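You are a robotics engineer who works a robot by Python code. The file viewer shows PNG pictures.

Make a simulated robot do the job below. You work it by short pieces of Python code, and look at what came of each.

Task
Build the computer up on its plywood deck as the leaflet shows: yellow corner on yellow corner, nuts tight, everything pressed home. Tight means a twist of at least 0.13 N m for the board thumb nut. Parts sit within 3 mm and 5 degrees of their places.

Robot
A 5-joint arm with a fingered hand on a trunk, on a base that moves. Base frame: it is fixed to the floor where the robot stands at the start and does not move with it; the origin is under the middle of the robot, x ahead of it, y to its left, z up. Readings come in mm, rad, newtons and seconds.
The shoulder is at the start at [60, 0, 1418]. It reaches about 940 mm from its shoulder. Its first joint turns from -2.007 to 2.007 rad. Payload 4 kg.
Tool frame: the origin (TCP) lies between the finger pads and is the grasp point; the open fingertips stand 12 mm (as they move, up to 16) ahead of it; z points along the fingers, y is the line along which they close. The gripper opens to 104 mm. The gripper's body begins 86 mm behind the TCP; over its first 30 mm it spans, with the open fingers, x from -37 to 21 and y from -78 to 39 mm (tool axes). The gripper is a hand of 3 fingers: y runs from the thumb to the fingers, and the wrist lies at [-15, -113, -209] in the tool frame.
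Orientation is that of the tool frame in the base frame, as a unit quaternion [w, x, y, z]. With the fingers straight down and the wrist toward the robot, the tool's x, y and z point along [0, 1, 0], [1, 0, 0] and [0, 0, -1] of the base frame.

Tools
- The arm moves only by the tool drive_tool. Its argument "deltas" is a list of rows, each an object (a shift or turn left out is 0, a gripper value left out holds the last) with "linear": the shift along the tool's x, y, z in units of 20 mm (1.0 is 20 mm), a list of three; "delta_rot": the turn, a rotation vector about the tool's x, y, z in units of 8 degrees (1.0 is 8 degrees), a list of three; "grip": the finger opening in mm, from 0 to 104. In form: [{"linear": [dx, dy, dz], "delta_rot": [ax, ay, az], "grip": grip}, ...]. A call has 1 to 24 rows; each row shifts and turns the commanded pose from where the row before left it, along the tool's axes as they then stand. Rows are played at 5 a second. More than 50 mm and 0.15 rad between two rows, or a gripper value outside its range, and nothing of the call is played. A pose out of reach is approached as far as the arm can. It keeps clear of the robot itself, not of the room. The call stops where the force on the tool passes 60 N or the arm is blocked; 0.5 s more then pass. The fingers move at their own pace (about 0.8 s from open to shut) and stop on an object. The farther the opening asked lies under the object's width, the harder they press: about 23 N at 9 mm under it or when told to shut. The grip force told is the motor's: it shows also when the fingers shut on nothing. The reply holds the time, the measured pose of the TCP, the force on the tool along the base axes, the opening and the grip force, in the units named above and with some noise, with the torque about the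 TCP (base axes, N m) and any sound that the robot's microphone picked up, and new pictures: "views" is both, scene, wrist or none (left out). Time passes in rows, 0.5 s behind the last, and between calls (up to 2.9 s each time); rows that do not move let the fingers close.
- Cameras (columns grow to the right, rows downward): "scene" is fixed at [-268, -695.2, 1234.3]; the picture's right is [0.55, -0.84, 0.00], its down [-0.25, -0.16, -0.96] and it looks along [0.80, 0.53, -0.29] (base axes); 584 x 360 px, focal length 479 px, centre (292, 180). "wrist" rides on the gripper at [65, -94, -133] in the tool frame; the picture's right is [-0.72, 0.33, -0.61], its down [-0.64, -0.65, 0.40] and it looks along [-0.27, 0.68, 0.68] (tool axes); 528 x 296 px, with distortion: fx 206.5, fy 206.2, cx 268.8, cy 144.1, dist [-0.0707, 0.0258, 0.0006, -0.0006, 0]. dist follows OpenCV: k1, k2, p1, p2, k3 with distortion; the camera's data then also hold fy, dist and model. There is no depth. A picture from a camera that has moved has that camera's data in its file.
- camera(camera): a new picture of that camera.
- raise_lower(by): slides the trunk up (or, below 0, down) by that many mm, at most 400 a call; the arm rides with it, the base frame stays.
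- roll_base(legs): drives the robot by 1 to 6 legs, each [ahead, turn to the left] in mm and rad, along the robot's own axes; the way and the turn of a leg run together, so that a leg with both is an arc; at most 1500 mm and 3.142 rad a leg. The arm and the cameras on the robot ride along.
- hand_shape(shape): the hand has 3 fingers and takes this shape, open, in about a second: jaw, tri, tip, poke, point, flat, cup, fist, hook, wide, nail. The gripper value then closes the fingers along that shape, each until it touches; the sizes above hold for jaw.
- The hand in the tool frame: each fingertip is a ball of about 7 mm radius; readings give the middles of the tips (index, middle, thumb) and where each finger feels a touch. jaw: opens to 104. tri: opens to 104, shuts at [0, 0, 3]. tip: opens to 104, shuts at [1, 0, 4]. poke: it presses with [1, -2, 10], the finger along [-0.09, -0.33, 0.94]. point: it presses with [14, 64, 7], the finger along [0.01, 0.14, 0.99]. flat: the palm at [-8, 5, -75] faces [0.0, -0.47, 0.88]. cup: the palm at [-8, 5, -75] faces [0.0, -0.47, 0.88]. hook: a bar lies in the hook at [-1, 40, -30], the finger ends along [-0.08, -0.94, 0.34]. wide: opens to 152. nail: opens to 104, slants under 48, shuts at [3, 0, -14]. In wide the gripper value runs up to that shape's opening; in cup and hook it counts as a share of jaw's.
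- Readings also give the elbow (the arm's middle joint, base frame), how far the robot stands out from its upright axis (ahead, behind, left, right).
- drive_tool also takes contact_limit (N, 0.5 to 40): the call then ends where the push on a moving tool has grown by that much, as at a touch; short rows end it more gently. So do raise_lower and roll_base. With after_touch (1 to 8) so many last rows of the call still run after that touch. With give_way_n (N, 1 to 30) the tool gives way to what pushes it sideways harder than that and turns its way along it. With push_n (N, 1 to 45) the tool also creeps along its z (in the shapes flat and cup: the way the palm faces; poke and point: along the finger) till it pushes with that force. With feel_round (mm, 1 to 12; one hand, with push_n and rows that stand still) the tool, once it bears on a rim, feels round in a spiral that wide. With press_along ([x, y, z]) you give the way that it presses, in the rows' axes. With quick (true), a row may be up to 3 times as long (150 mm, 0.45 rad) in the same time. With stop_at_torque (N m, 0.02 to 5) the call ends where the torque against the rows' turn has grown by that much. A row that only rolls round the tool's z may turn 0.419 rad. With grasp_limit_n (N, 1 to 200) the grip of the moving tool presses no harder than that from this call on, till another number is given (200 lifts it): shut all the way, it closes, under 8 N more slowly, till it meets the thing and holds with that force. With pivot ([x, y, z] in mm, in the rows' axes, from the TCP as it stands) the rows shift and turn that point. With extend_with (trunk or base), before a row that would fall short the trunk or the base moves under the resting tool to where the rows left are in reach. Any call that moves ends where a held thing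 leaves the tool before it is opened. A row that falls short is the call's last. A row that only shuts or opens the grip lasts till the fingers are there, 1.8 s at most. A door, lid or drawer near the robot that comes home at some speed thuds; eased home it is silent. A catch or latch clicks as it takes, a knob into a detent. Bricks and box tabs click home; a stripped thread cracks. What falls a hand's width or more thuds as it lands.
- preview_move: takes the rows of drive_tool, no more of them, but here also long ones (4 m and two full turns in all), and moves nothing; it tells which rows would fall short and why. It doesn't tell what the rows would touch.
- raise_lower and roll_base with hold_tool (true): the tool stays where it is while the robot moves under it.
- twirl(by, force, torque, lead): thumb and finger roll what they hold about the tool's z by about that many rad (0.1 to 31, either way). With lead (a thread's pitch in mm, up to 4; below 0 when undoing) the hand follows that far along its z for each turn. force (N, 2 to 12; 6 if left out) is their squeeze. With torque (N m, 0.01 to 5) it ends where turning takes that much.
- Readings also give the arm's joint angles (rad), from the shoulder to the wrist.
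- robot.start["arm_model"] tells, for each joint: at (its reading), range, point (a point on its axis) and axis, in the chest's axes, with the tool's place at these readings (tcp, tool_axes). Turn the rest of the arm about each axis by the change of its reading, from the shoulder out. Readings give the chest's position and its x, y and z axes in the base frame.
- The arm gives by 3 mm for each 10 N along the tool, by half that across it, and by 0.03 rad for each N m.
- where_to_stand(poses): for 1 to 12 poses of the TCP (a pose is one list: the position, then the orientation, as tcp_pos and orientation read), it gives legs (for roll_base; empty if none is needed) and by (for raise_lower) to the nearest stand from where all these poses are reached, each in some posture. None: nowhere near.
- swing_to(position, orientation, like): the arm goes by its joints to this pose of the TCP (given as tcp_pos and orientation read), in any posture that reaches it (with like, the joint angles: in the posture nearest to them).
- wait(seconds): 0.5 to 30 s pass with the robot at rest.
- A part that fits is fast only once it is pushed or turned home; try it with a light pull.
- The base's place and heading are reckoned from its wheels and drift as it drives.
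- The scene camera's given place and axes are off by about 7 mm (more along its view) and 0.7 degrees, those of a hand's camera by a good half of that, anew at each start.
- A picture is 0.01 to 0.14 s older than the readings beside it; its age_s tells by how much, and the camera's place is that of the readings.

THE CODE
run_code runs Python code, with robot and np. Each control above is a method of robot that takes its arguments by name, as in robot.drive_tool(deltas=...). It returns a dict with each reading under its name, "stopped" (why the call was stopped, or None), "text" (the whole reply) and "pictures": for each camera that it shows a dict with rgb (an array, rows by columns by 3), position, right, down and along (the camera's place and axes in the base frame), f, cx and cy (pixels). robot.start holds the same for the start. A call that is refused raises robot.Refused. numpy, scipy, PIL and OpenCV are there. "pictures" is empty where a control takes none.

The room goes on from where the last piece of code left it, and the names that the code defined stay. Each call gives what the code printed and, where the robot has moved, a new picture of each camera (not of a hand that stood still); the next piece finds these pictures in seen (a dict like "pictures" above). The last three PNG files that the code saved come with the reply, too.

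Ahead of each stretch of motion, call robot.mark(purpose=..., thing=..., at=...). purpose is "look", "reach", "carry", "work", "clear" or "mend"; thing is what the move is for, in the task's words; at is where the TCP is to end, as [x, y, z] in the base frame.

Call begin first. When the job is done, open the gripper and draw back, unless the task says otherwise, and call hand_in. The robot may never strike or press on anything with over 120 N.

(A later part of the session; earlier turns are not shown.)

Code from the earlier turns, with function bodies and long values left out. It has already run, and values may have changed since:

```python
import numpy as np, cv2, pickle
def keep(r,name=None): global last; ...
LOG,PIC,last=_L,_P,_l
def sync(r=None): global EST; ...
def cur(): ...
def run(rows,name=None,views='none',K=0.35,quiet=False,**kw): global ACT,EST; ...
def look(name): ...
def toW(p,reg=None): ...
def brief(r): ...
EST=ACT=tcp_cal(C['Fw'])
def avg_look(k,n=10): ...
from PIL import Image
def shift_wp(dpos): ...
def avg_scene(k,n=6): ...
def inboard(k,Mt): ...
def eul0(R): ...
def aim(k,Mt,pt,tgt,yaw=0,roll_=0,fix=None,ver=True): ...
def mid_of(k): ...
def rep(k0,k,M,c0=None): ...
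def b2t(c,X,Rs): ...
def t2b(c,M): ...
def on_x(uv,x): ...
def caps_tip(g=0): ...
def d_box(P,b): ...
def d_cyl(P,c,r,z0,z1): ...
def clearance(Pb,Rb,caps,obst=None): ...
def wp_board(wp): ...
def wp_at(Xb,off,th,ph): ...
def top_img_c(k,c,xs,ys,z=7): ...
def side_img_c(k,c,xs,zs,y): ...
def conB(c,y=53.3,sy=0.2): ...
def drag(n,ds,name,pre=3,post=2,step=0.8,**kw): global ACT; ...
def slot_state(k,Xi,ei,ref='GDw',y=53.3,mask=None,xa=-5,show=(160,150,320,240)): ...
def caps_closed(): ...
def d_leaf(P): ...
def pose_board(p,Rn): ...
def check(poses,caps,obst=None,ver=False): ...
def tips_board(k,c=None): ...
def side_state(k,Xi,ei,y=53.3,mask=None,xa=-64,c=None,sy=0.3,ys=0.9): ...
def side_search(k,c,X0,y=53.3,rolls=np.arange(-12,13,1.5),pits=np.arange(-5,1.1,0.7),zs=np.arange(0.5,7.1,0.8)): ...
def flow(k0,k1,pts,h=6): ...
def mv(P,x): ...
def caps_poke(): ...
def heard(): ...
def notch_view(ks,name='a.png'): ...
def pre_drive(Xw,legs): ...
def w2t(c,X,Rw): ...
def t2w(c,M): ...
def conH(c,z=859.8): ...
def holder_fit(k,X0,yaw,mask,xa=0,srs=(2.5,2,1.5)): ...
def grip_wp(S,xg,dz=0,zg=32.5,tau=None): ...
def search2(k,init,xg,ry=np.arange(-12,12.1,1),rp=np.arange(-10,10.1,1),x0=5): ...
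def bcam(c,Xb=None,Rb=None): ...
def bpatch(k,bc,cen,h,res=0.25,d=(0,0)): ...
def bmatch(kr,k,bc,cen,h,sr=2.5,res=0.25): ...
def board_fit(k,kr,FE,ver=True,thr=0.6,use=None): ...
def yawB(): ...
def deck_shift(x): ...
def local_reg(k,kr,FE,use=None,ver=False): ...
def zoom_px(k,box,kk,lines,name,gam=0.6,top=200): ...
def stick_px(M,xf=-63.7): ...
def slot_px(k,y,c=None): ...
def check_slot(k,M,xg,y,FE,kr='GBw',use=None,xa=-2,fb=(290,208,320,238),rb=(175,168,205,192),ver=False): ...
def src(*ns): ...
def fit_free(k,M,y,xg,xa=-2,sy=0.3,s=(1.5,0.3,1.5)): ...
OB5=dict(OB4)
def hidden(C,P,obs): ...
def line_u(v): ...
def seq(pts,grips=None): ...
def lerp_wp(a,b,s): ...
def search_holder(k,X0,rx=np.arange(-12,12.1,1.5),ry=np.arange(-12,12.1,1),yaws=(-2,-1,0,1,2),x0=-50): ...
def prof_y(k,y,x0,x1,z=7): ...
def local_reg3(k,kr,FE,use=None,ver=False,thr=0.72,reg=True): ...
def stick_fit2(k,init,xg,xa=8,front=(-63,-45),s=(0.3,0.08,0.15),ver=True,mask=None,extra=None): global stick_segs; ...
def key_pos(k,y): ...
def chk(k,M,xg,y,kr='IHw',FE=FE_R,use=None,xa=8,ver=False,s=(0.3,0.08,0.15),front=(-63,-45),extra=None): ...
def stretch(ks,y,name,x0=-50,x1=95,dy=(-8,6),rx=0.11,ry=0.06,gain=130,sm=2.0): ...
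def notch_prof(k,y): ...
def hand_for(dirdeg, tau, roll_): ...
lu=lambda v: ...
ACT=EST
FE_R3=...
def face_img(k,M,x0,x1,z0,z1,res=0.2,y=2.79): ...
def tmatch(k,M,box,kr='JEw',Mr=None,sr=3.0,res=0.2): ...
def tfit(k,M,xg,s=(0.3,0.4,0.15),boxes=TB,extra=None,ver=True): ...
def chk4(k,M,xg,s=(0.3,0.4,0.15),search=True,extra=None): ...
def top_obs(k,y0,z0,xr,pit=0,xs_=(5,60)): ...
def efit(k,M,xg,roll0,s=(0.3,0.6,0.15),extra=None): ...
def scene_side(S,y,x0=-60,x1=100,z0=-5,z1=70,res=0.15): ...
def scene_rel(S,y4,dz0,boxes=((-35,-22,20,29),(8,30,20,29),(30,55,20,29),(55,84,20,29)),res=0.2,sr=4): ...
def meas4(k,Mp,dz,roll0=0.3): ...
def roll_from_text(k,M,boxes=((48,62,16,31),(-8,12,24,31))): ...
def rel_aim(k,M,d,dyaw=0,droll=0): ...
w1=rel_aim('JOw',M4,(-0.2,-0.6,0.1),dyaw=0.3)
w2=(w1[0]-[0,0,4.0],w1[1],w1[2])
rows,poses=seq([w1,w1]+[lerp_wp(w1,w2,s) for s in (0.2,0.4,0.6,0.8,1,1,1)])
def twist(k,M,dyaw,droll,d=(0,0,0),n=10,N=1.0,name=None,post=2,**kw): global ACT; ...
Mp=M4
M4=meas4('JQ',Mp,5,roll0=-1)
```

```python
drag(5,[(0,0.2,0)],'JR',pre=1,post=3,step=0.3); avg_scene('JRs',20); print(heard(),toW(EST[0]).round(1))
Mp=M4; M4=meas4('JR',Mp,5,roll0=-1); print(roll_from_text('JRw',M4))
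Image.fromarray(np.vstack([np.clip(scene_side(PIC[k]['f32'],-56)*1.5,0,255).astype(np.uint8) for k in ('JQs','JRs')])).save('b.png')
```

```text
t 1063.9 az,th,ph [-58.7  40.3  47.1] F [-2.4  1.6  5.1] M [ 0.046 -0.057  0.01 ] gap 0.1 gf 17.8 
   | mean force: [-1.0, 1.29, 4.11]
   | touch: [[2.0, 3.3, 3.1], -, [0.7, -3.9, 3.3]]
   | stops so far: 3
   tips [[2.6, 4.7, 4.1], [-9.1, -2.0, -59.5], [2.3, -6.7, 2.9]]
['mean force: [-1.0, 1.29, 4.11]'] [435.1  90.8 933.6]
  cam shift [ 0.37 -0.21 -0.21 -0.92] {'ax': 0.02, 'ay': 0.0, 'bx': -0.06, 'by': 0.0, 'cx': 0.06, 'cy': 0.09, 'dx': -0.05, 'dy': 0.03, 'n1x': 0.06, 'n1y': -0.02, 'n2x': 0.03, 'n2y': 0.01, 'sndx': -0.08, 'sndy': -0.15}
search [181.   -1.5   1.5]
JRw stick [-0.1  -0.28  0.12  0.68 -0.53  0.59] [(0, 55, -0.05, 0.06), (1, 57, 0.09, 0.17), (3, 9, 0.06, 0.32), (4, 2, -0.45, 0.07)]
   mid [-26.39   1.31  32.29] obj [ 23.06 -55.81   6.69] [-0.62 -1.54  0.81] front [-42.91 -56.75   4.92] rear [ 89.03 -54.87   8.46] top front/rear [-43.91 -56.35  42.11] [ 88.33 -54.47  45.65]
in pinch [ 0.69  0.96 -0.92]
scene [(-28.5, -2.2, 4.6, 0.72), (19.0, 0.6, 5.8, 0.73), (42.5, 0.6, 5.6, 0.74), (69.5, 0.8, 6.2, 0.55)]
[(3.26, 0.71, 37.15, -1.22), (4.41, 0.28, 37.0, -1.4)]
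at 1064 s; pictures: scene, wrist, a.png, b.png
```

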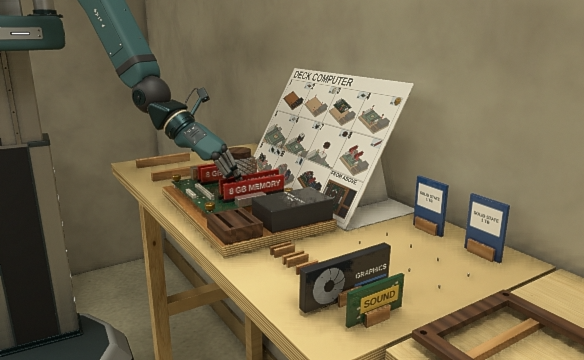

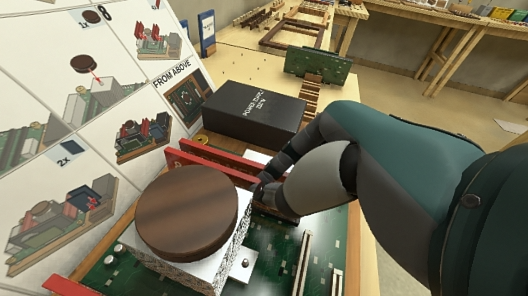

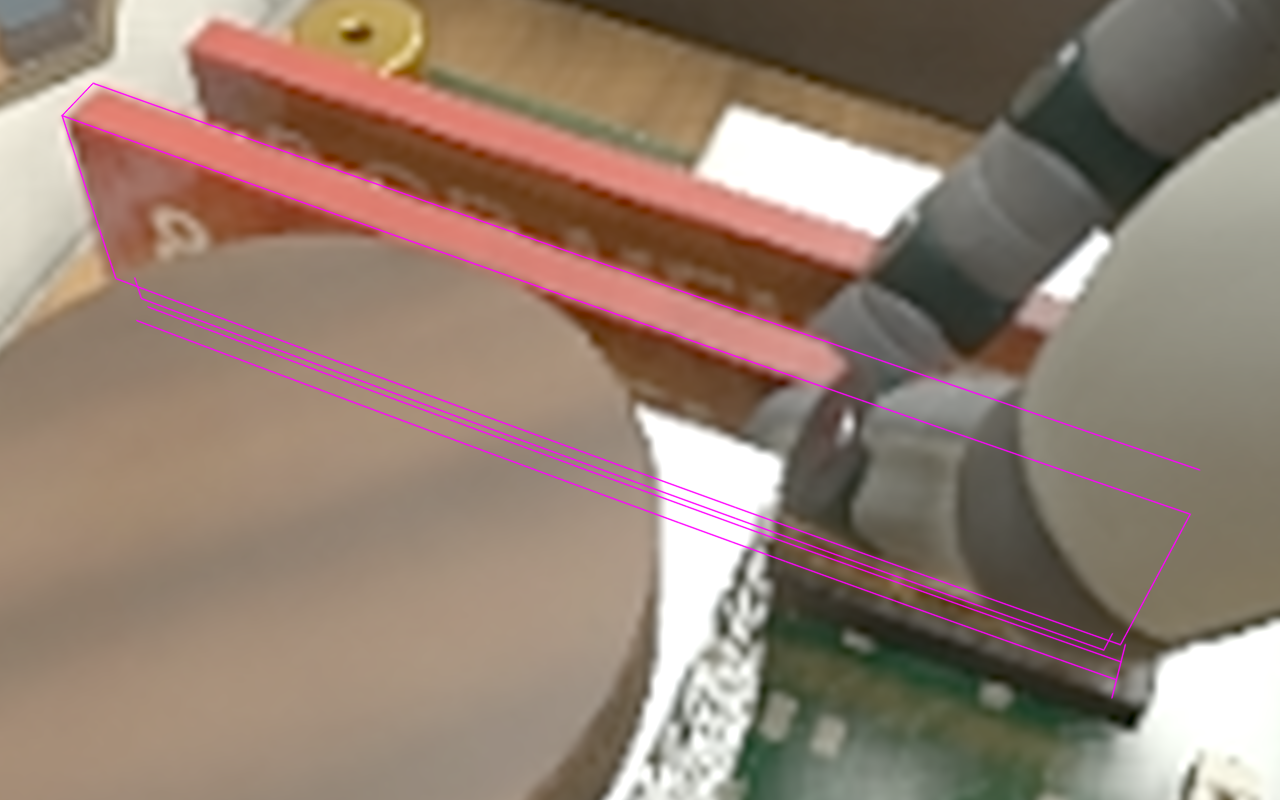

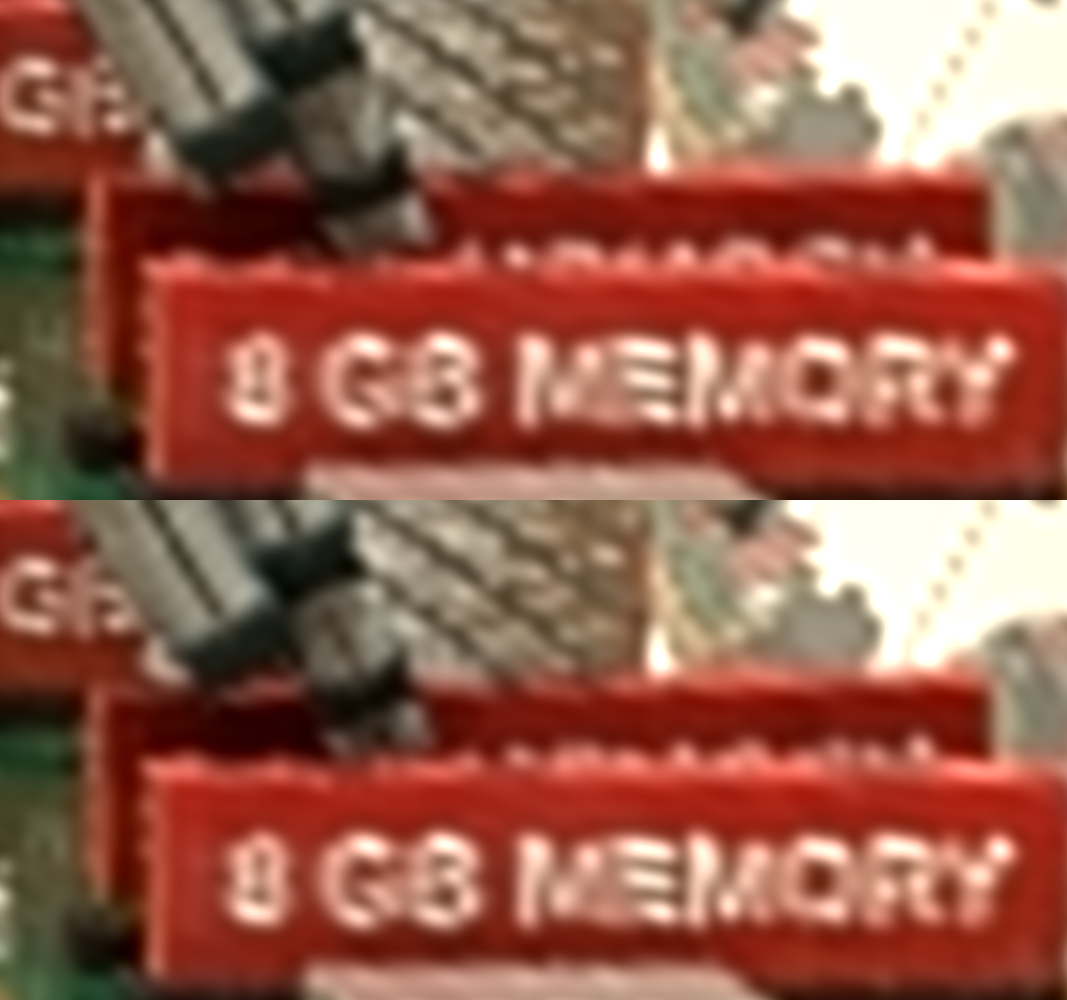

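```python
stretch(('JNw','JOw','JPw','JQw','JRw'),-53.15,'b.png',x0=-52,x1=10,sm=0.3,dy=(-7,7),rx=0.05,ry=0.06,gain=90)
zs=[zoom_px(k,(245,185,305,225),11,[],None,top=120)[:,:660] for k in ('JOw','JPw','JQw','JRw')]
Image.fromarray(np.vstack([np.hstack(zs[:2]),np.hstack(zs[2:])])).save('a.png')
```

```text
at 1064 s; pictures: b.png, a.png
```

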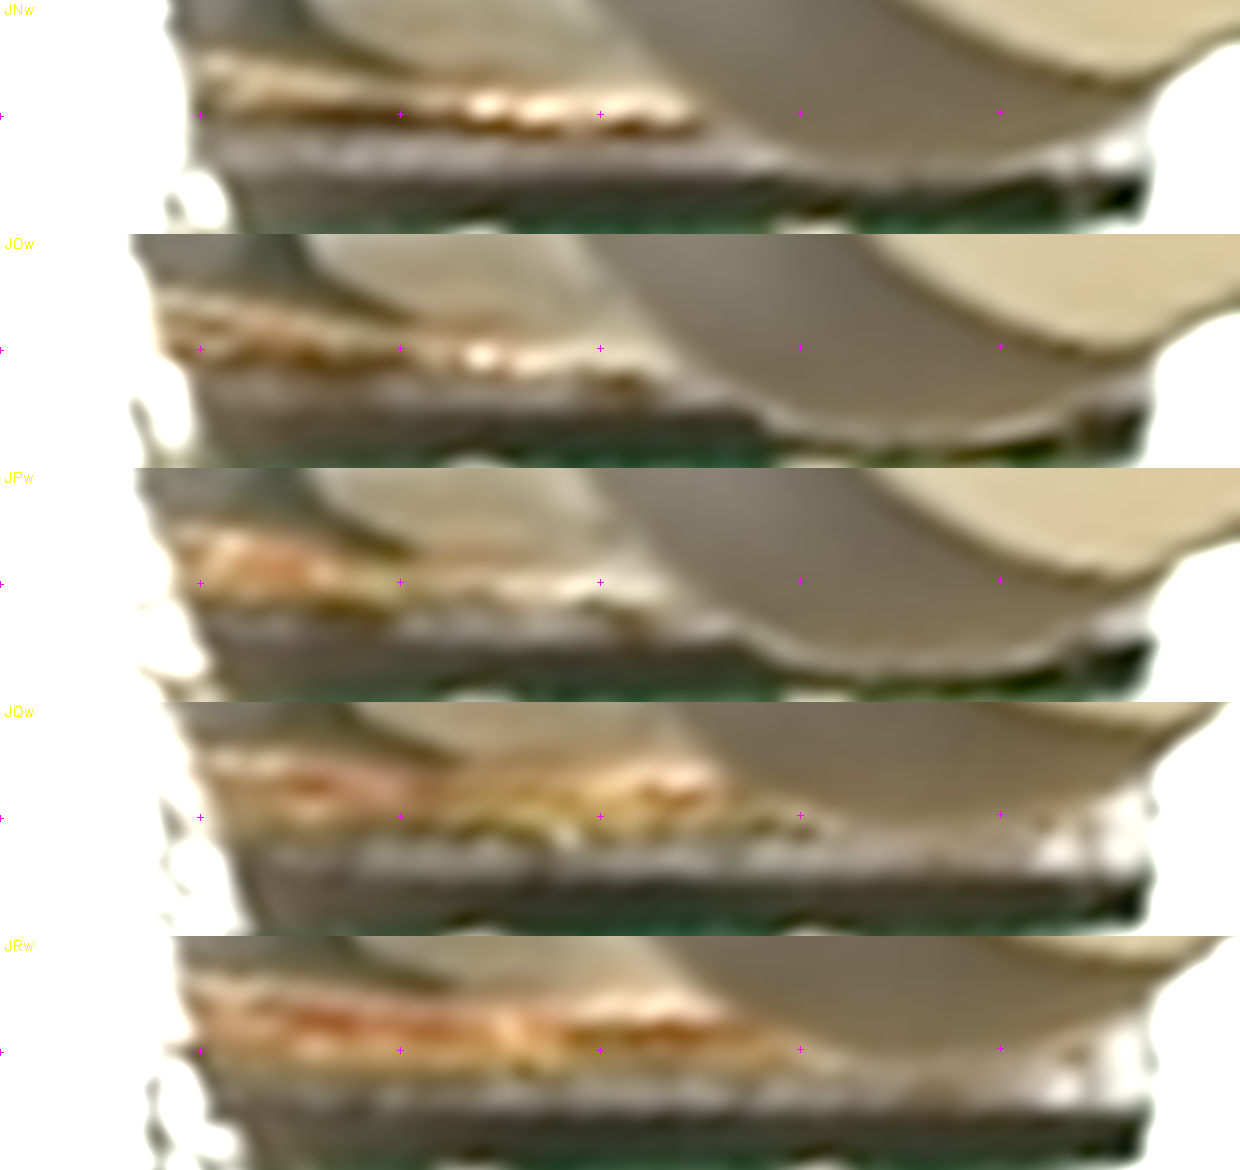

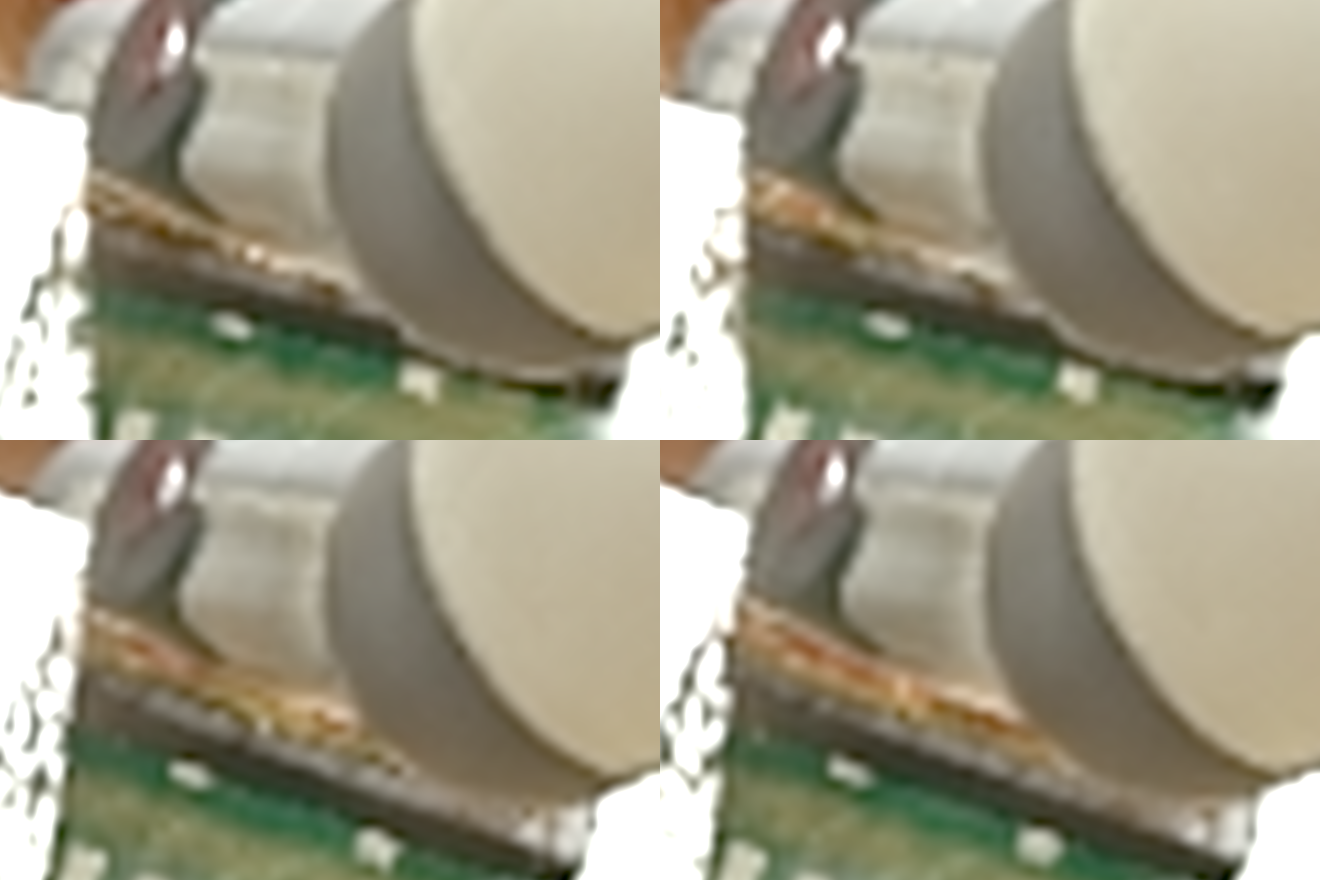

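```python
drag(15,[(0,1.6,0)],'JS',pre=1,post=4,step=0.4,grasp_limit_n=23); avg_scene('JSs',20); print(heard(),toW(EST[0]).round(1))
xg4=np.array([-26.4,0.9,31.6])
Mp=M4; M4=meas4('JS',Mp,3,roll0=-1); print(roll_from_text('JSw',M4))
Image.fromarray(np.vstack([np.clip(scene_side(PIC[k]['f32'],-56)*1.5,0,255).astype(np.uint8) for k in ('JRs','JSs')])).save('b.png')
stretch(('JQw','JRw','JSw'),-53.15,'c.png',x0=-52,x1=10,sm=0.3,dy=(-7,7),rx=0.05,ry=0.06,gain=90)
```

```text
t 1066.1 az,th,ph [-58.7  40.   46.8] F [-5.1  0.1 15.6] M [-0.006 -0.089 -0.01 ] gap 0.5 gf 23.1 
   | mean force: [-3.17, 2.12, 14.07]
   | touch: [[2.0, 4.5, 2.8], -, [2.2, -3.0, 3.3]]
   | stops so far: 3
   tips [[1.1, 6.4, 4.2], [-9.1, -2.0, -59.5], [2.0, -6.4, 1.7]]
['mean force: [-3.17, 2.12, 14.07]'] [435.5  90.4 930.4]
  cam shift [ 0.3  -0.24 -0.16 -0.85] {'ax': 0.03, 'ay': 0.17, 'bx': -0.06, 'by': -0.11, 'cx': 0.04, 'cy': 0.07, 'dx': -0.02, 'dy': 0.01, 'n1x': 0.03, 'n1y': -0.01, 'n2x': 0.03, 'n2y': 0.03, 'sndx': -0.05, 'sndy': -0.19}
search [179.8   0.   -3. ]
JSw stick [-0.12 -0.51  0.04  1.28 -0.27  0.55] [(0, 57, -0.03, 0.06), (1, 55, 0.07, 0.25), (3, 10, 0.06, 0.31), (4, 2, -0.45, 0.07)]
   mid [-26.27   1.5   31.6 ] obj [ 22.89 -56.24   5.46] [ 0.4  -4.72  1.58] front [-42.86 -58.04   0.02] rear [ 88.64 -54.43  10.89] top front/rear [-45.92 -58.34  37.09] [ 85.88 -54.73  47.99]
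in pinch [ 1.25 -3.27  0.54]
scene [(-28.5, -4.0, -3.0, 0.57), (19.0, 1.4, 3.8, 0.75), (42.5, 0.0, 4.8, 0.7), (69.5, 0.8, 5.4, 0.53)]
[(4.26, 0.63, 37.15, -1.15), (12.68, 0.14, 36.95, -3.0)]
at 1066 s; pictures: scene, wrist, a.png, b.png, c.png
```

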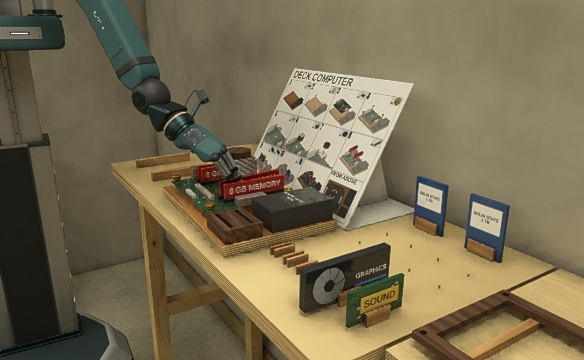

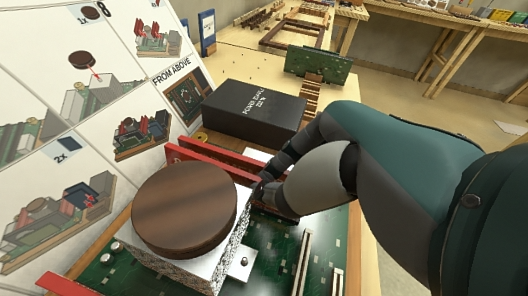

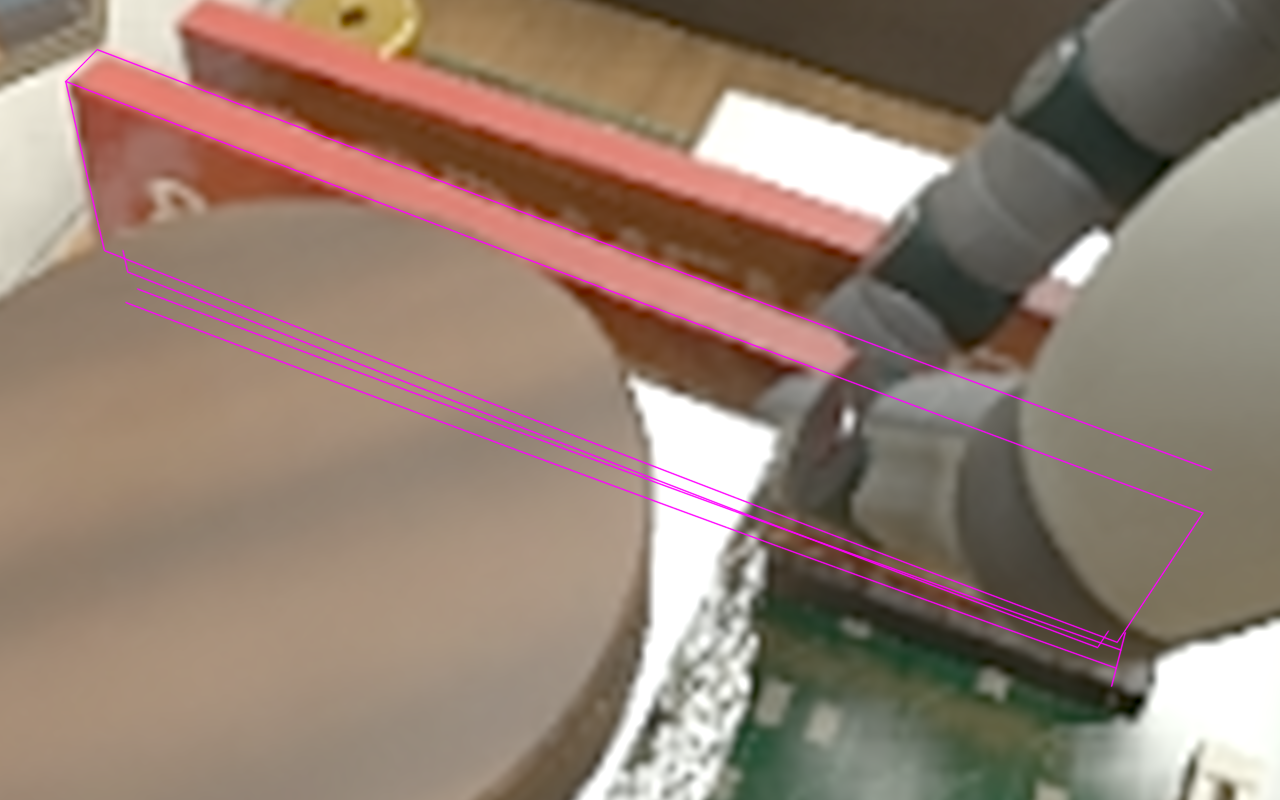

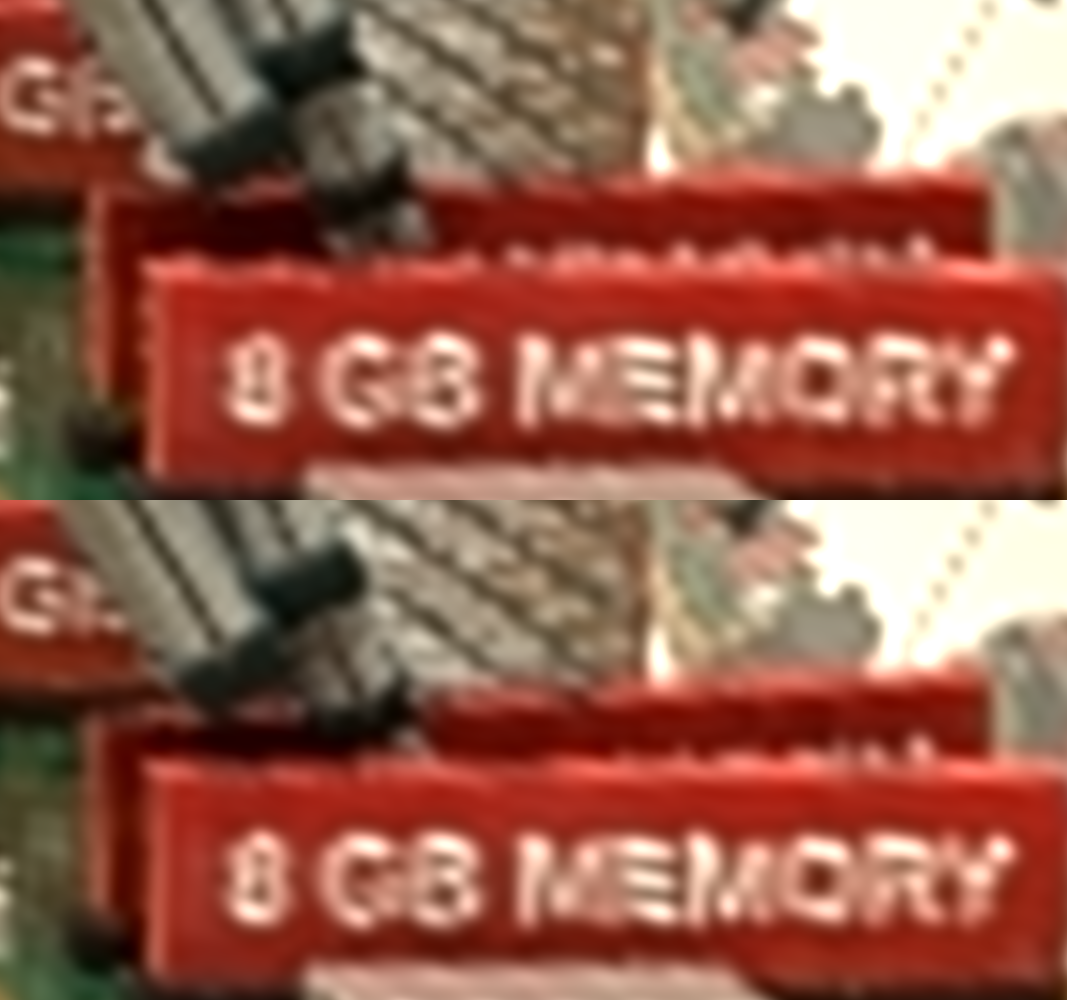

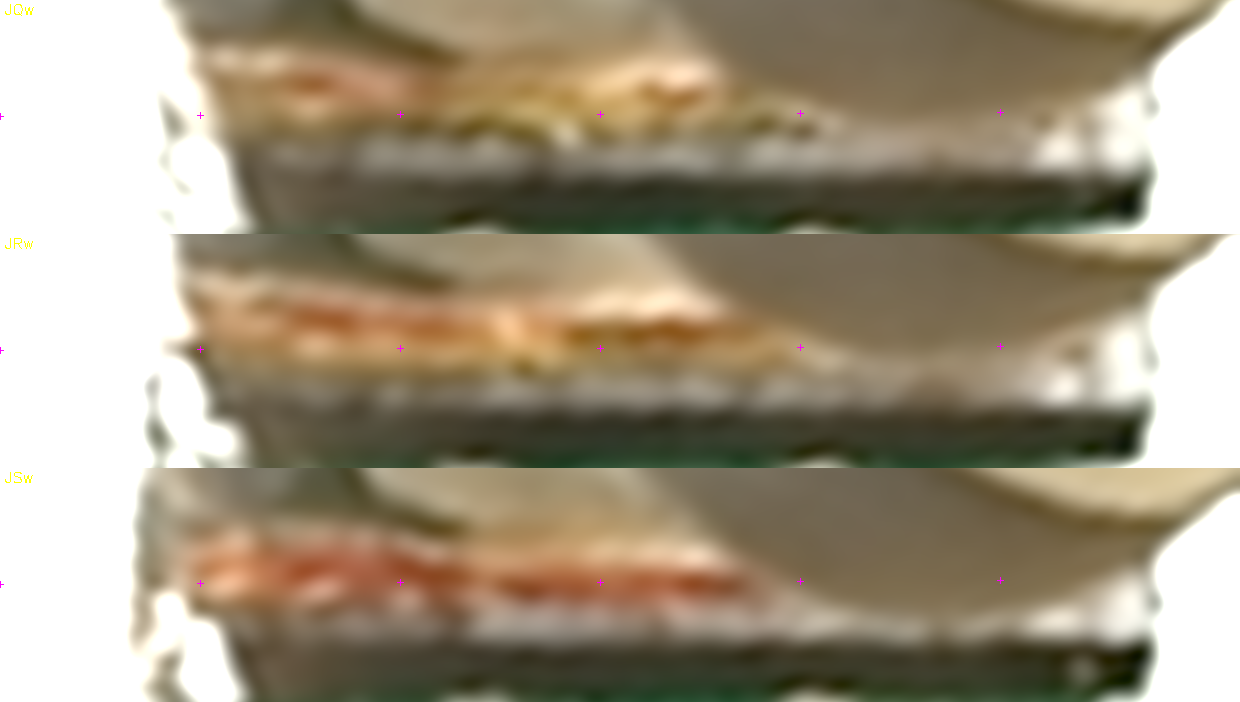

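```python
drag(29,[(2.2,3.4,0)],'JT',pre=0,post=5,step=0.6); avg_scene('JTs',20); print(heard(),toW(EST[0]).round(1))
xg4=np.array([-26.2,0.9,30.3])
Mp=M4; M4=meas4('JT',Mp,3,roll0=-1)
Image.fromarray(np.vstack([np.clip(scene_side(PIC[k]['f32'],-56)*1.5,0,255).astype(np.uint8) for k in ('JSs','JTs')])).save('b.png')
p,R,a=cur(); Pb,Rb=pose_board(p,R); print(Pb,clearance(Pb,Rb,caps_tip(2),OB5))
```

```text
t 1068.9 az,th,ph [-58.6  39.4  46.9] F [-10.   -0.8  29.2] M [-0.132 -0.099 -0.02 ] gap 0.5 gf 22.7 
   | mean force: [-9.17, 3.64, 28.18]
   | touch: [[0.6, 5.6, 4.2], -, [2.1, -0.7, 1.9]]
   | stops so far: 3
   tips [[0.8, 6.4, 4.0], [-9.1, -2.0, -59.5], [2.7, -3.6, 2.4]]
['mean force: [-9.17, 3.64, 28.18]'] [434.9  92.6 927.8]
  cam shift [ 0.42 -0.24 -0.19 -0.81] {'ax': -0.0, 'ay': 0.0, 'bx': -0.08, 'by': -0.0, 'cx': 0.08, 'cy': 0.12, 'dx': -0.09, 'dy': 0.02, 'n1x': 0.13, 'n1y': 0.0, 'n2x': 0.08, 'n2y': 0.0, 'sndx': -0.11, 'sndy': -0.26}
search [140.4  -1.5   0. ]
JTw stick [-0.09 -1.08  0.06 -0.26 -0.14  1.57] [(0, 57, -0.02, 0.18), (1, 38, 0.08, 0.2), (3, 10, 0.05, 0.3), (4, 2, -0.49, 0.04)]
   mid [-26.06   2.36  30.29] obj [ 23.3  -56.85   4.51] [-0.38 -5.3   1.77] front [-42.38 -58.91  -1.57] rear [ 88.99 -54.79  10.6 ] top front/rear [-45.82 -58.71  35.47] [ 85.85 -54.58  47.67]
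in pinch [-0.26 -0.13  0.07]
scene [(-28.5, -2.0, 3.8, 0.58), (19.0, 2.2, 3.8, 0.78), (42.5, -0.4, 4.8, 0.72), (69.5, 0.2, 5.2, 0.54)]
[ -9.786 -53.242  33.159] {'sink': (3.4, 6), 'fan': (17.1, 7), 'port': (105.3, 9), 'leaf': (141.5, 0), 'stick1': (65.4, 7), 'stick2': (87.2, 9), 'pwr': (29.3, 0), 'psu': (60.9, 3), 'stick3': (-0.6, 1)}
at 1069 s; pictures: scene, wrist, a.png, b.png
```

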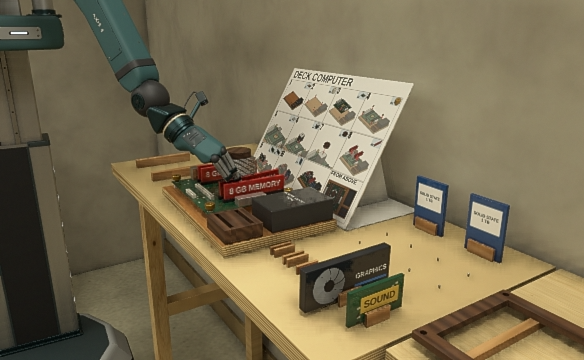

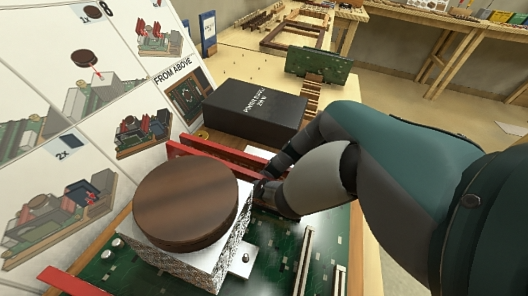

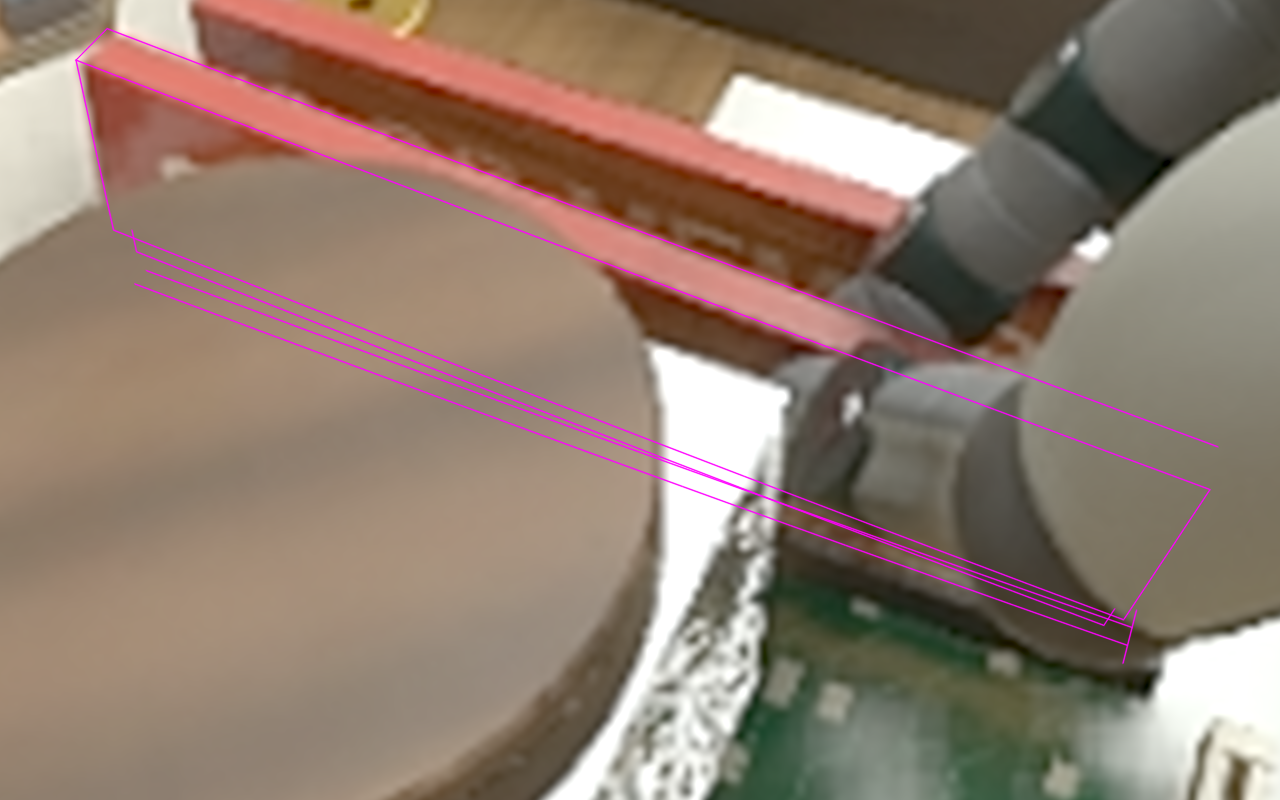

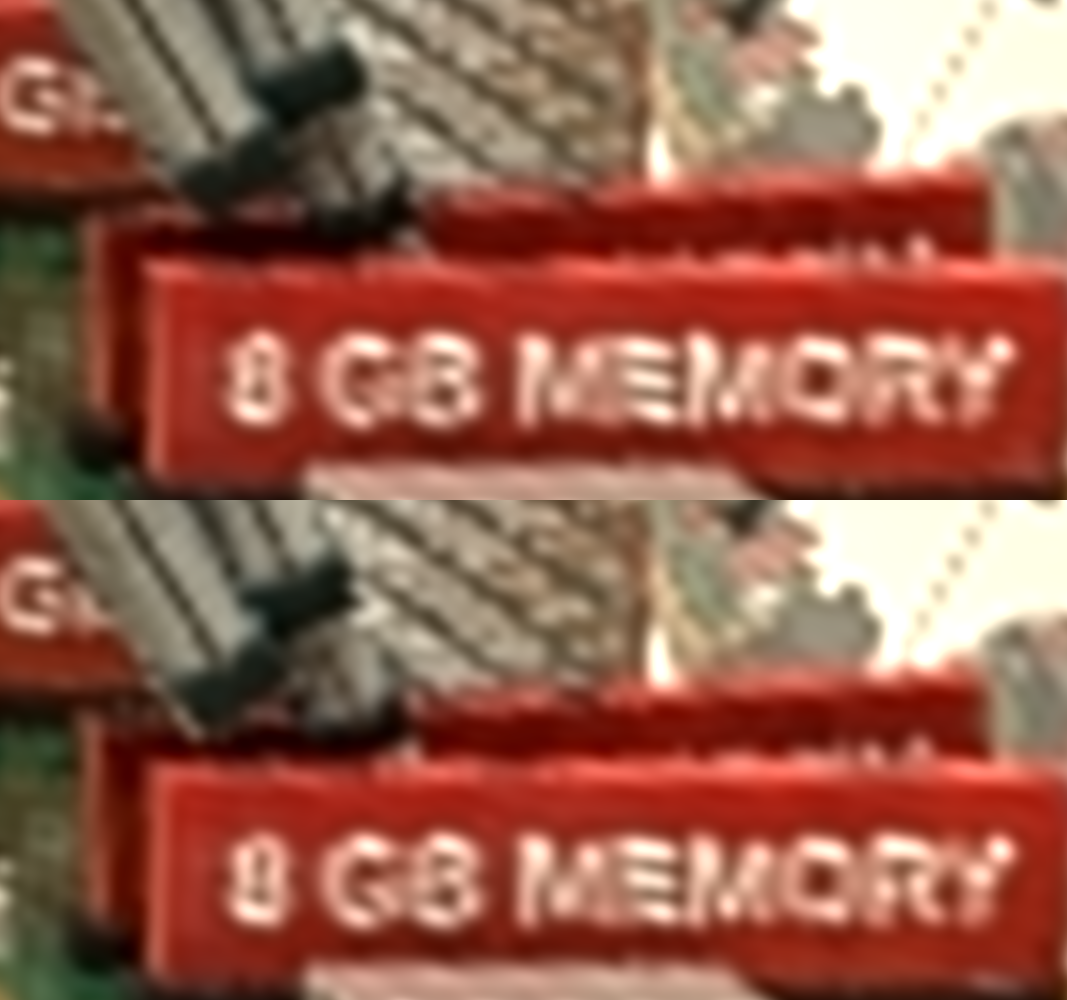

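```python
drag(30,[(-2.8,3.6,0)],'JU',pre=0,post=4,step=0.6); avg_scene('JUs',20); print(heard(),toW(EST[0]).round(1))
Mp=M4; M4=meas4('JU',Mp,3,roll0=-1)
Image.fromarray(np.vstack([np.clip(scene_side(PIC[k]['f32'],-56)*1.5,0,255).astype(np.uint8) for k in ('JTs','JUs')])).save('b.png')
p,R,a=cur(); Pb,Rb=pose_board(p,R); print(Pb,clearance(Pb,Rb,caps_tip(2),OB5))
```

```text
t 1071.5 az,th,ph [-58.6  39.1  46.7] F [-4.6 -2.4 27.9] M [-0.15  -0.107  0.03 ] gap 0.1 gf 22.8 
   | mean force: [-4.6, -0.05, 28.96]
   | touch: [[0.6, 6.3, 4.2], -, [3.8, -0.8, 2.1]]
   | stops so far: 3
   tips [[1.3, 8.9, 4.5], [-9.1, -2.0, -59.5], [3.2, -4.0, 1.2]]
['mean force: [-4.6, -0.05, 28.96]'] [435.7  93.5 924.9]
  cam shift [ 0.3  -0.36 -0.19 -0.93] {'ax': -0.06, 'ay': 0.11, 'bx': -0.18, 'by': -0.14, 'cx': 0.07, 'cy': 0.08, 'dx': -0.11, 'dy': -0.0, 'n1x': 0.04, 'n1y': -0.06, 'n2x': 0.1, 'n2y': -0.01, 'n3x': 0.77, 'n3y': 0.37, 'sndx': -0.07, 'sndy': -0.25}
search [93.4 -0.8  0.8]
JUw stick [-0.02 -1.4   0.11 -0.41 -0.27  1.29] [(0, 34, -0.09, 0.23), (1, 26, 0.15, 0.26), (3, 7, 0.12, 0.19), (4, 2, -0.26, 0.09)]
   mid [-26.13   2.62  30.27] obj [ 23.17 -56.17   2.68] [-1.13 -4.91  2.39] front [-42.53 -58.97  -2.94] rear [ 88.87 -53.37   8.29] top front/rear [-45.73 -58.31  34.11] [ 85.97 -52.69  45.38]
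in pinch [-0.4   0.49  0.55]
scene [(-28.5, -2.6, 3.8, 0.6), (19.0, 0.2, 4.2, 0.74), (42.5, 1.2, 4.4, 0.65), (69.5, -6.0, 4.0, 0.46)]
[ -9.048 -52.253  30.35 ] {'sink': (2.2, 6), 'fan': (16.3, 7), 'port': (102.1, 9), 'leaf': (139.5, 5), 'stick1': (63.4, 7), 'stick2': (84.0, 9), 'pwr': (28.9, 0), 'psu': (61.0, 3), 'stick3': (-1.0, 1)}
at 1072 s; pictures: scene, wrist, a.png, b.png
```

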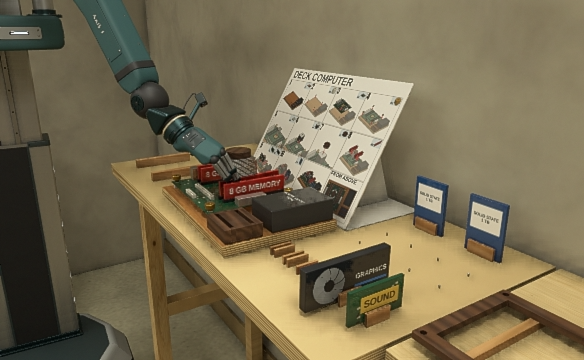

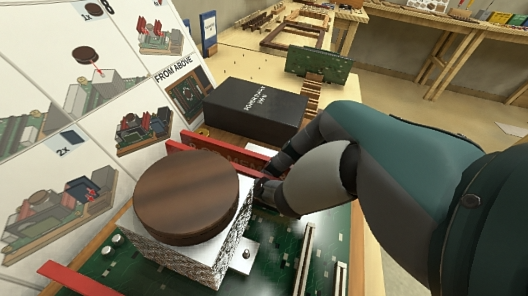

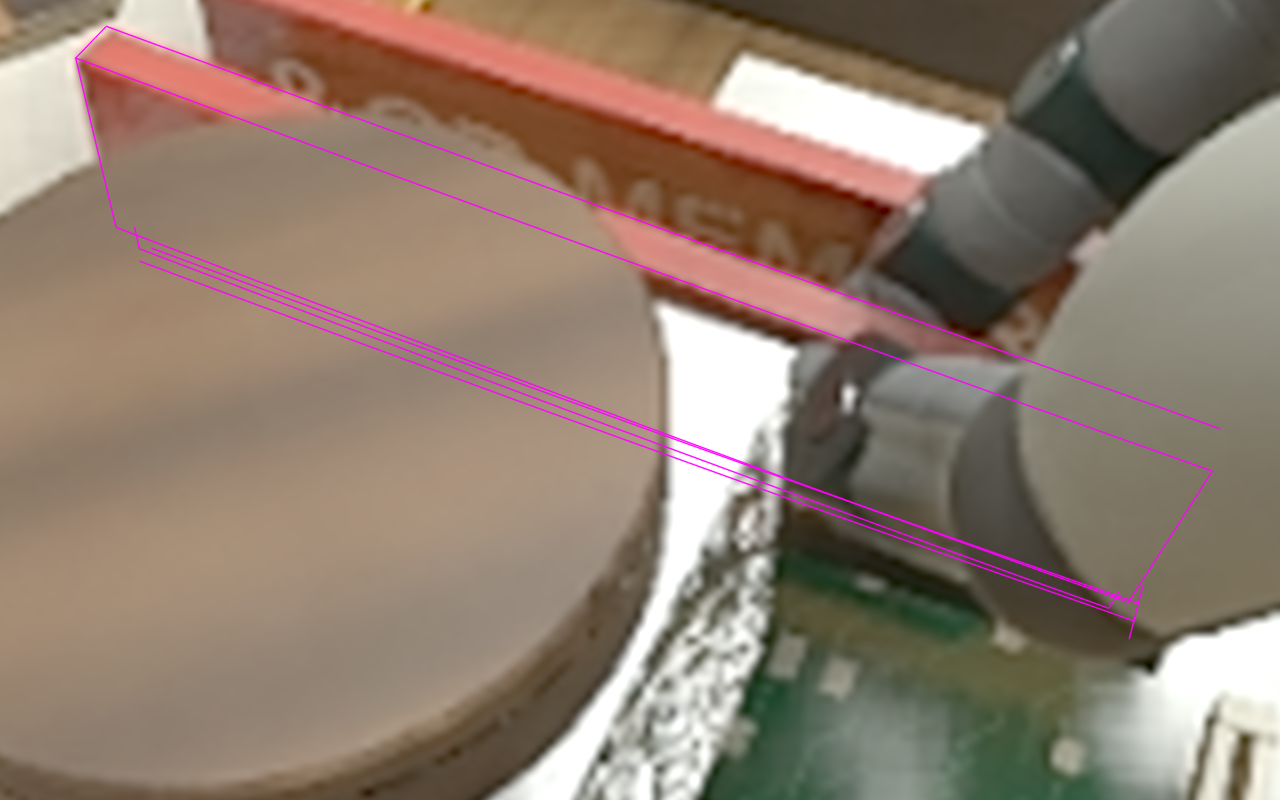

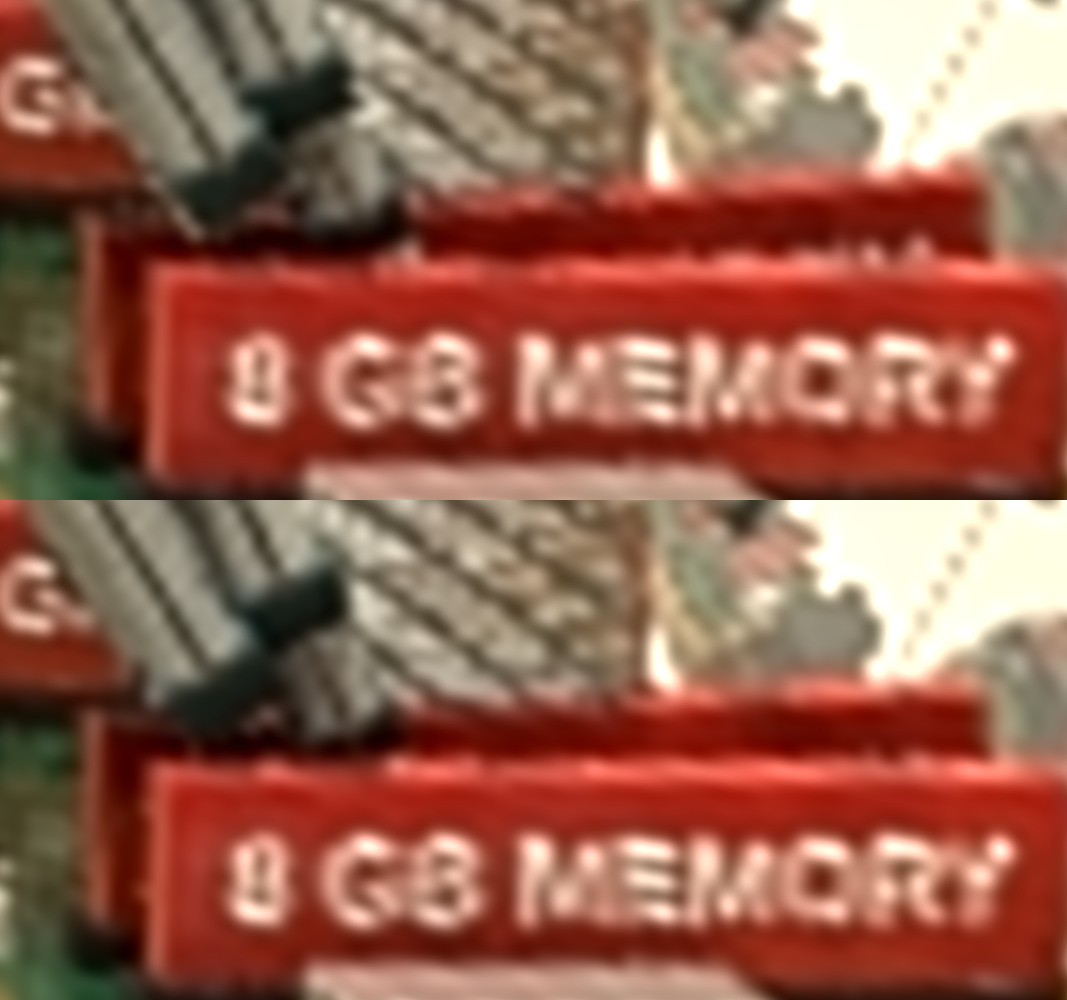

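```python
drag(38,[(0.3,1.6,0)],'JV',pre=0,post=4,step=0.6); avg_scene('JVs',20); print(heard(),toW(EST[0]).round(1))
local_reg3('JVw','JFw',FE_R3)
Image.fromarray(np.vstack([np.clip(scene_side(PIC[k]['f32'],-56)*1.5,0,255).astype(np.uint8) for k in ('JUs','JVs')])).save('b.png')
p,R,a=cur(); Pb,Rb=pose_board(p,R); print(Pb,clearance(Pb,Rb,caps_tip(2),OB5))
```

```text
t 1073.2 az,th,ph [-58.5  38.7  46.6] F [-1.7  0.8 38.2] M [-0.382  0.055  0.05 ] gap 0.3 gf 23.4 
   | mean force: [-3.62, 0.03, 35.7]
   | touch: [[0.6, 6.1, 4.1], [-14.7, 24.6, -24.7], [5.3, 0.2, 1.5]]
   | stops so far: 3
   tips [[1.3, 8.9, 4.5], [-9.1, -2.0, -59.5], [5.1, -3.5, 1.5]]
['mean force: [-3.62, 0.03, 35.7]'] [434.7  94.7 920.3]
  cam shift [ 0.34 -0.41 -0.22 -0.92] {'ax': -0.0, 'ay': 0.03, 'bx': -0.07, 'by': 0.01, 'cx': -0.06, 'cy': -0.04, 'dx': -0.07, 'dy': 0.05, 'n1x': 0.07, 'n1y': -0.04, 'n2x': 0.06, 'n2y': -0.03, 'n3x': 0.41, 'n3y': 0.62, 'sndx': -0.06, 'sndy': -0.36}
[-10.085 -51.145  25.694] {'sink': (1.9, 6), 'fan': (17.9, 7), 'port': (97.9, 9), 'leaf': (138.0, 5), 'stick1': (60.8, 7), 'stick2': (80.0, 9), 'pwr': (28.0, 1), 'psu': (60.5, 2), 'stick3': (-3.5, 3)}
at 1073 s; pictures: scene, wrist, b.png
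```

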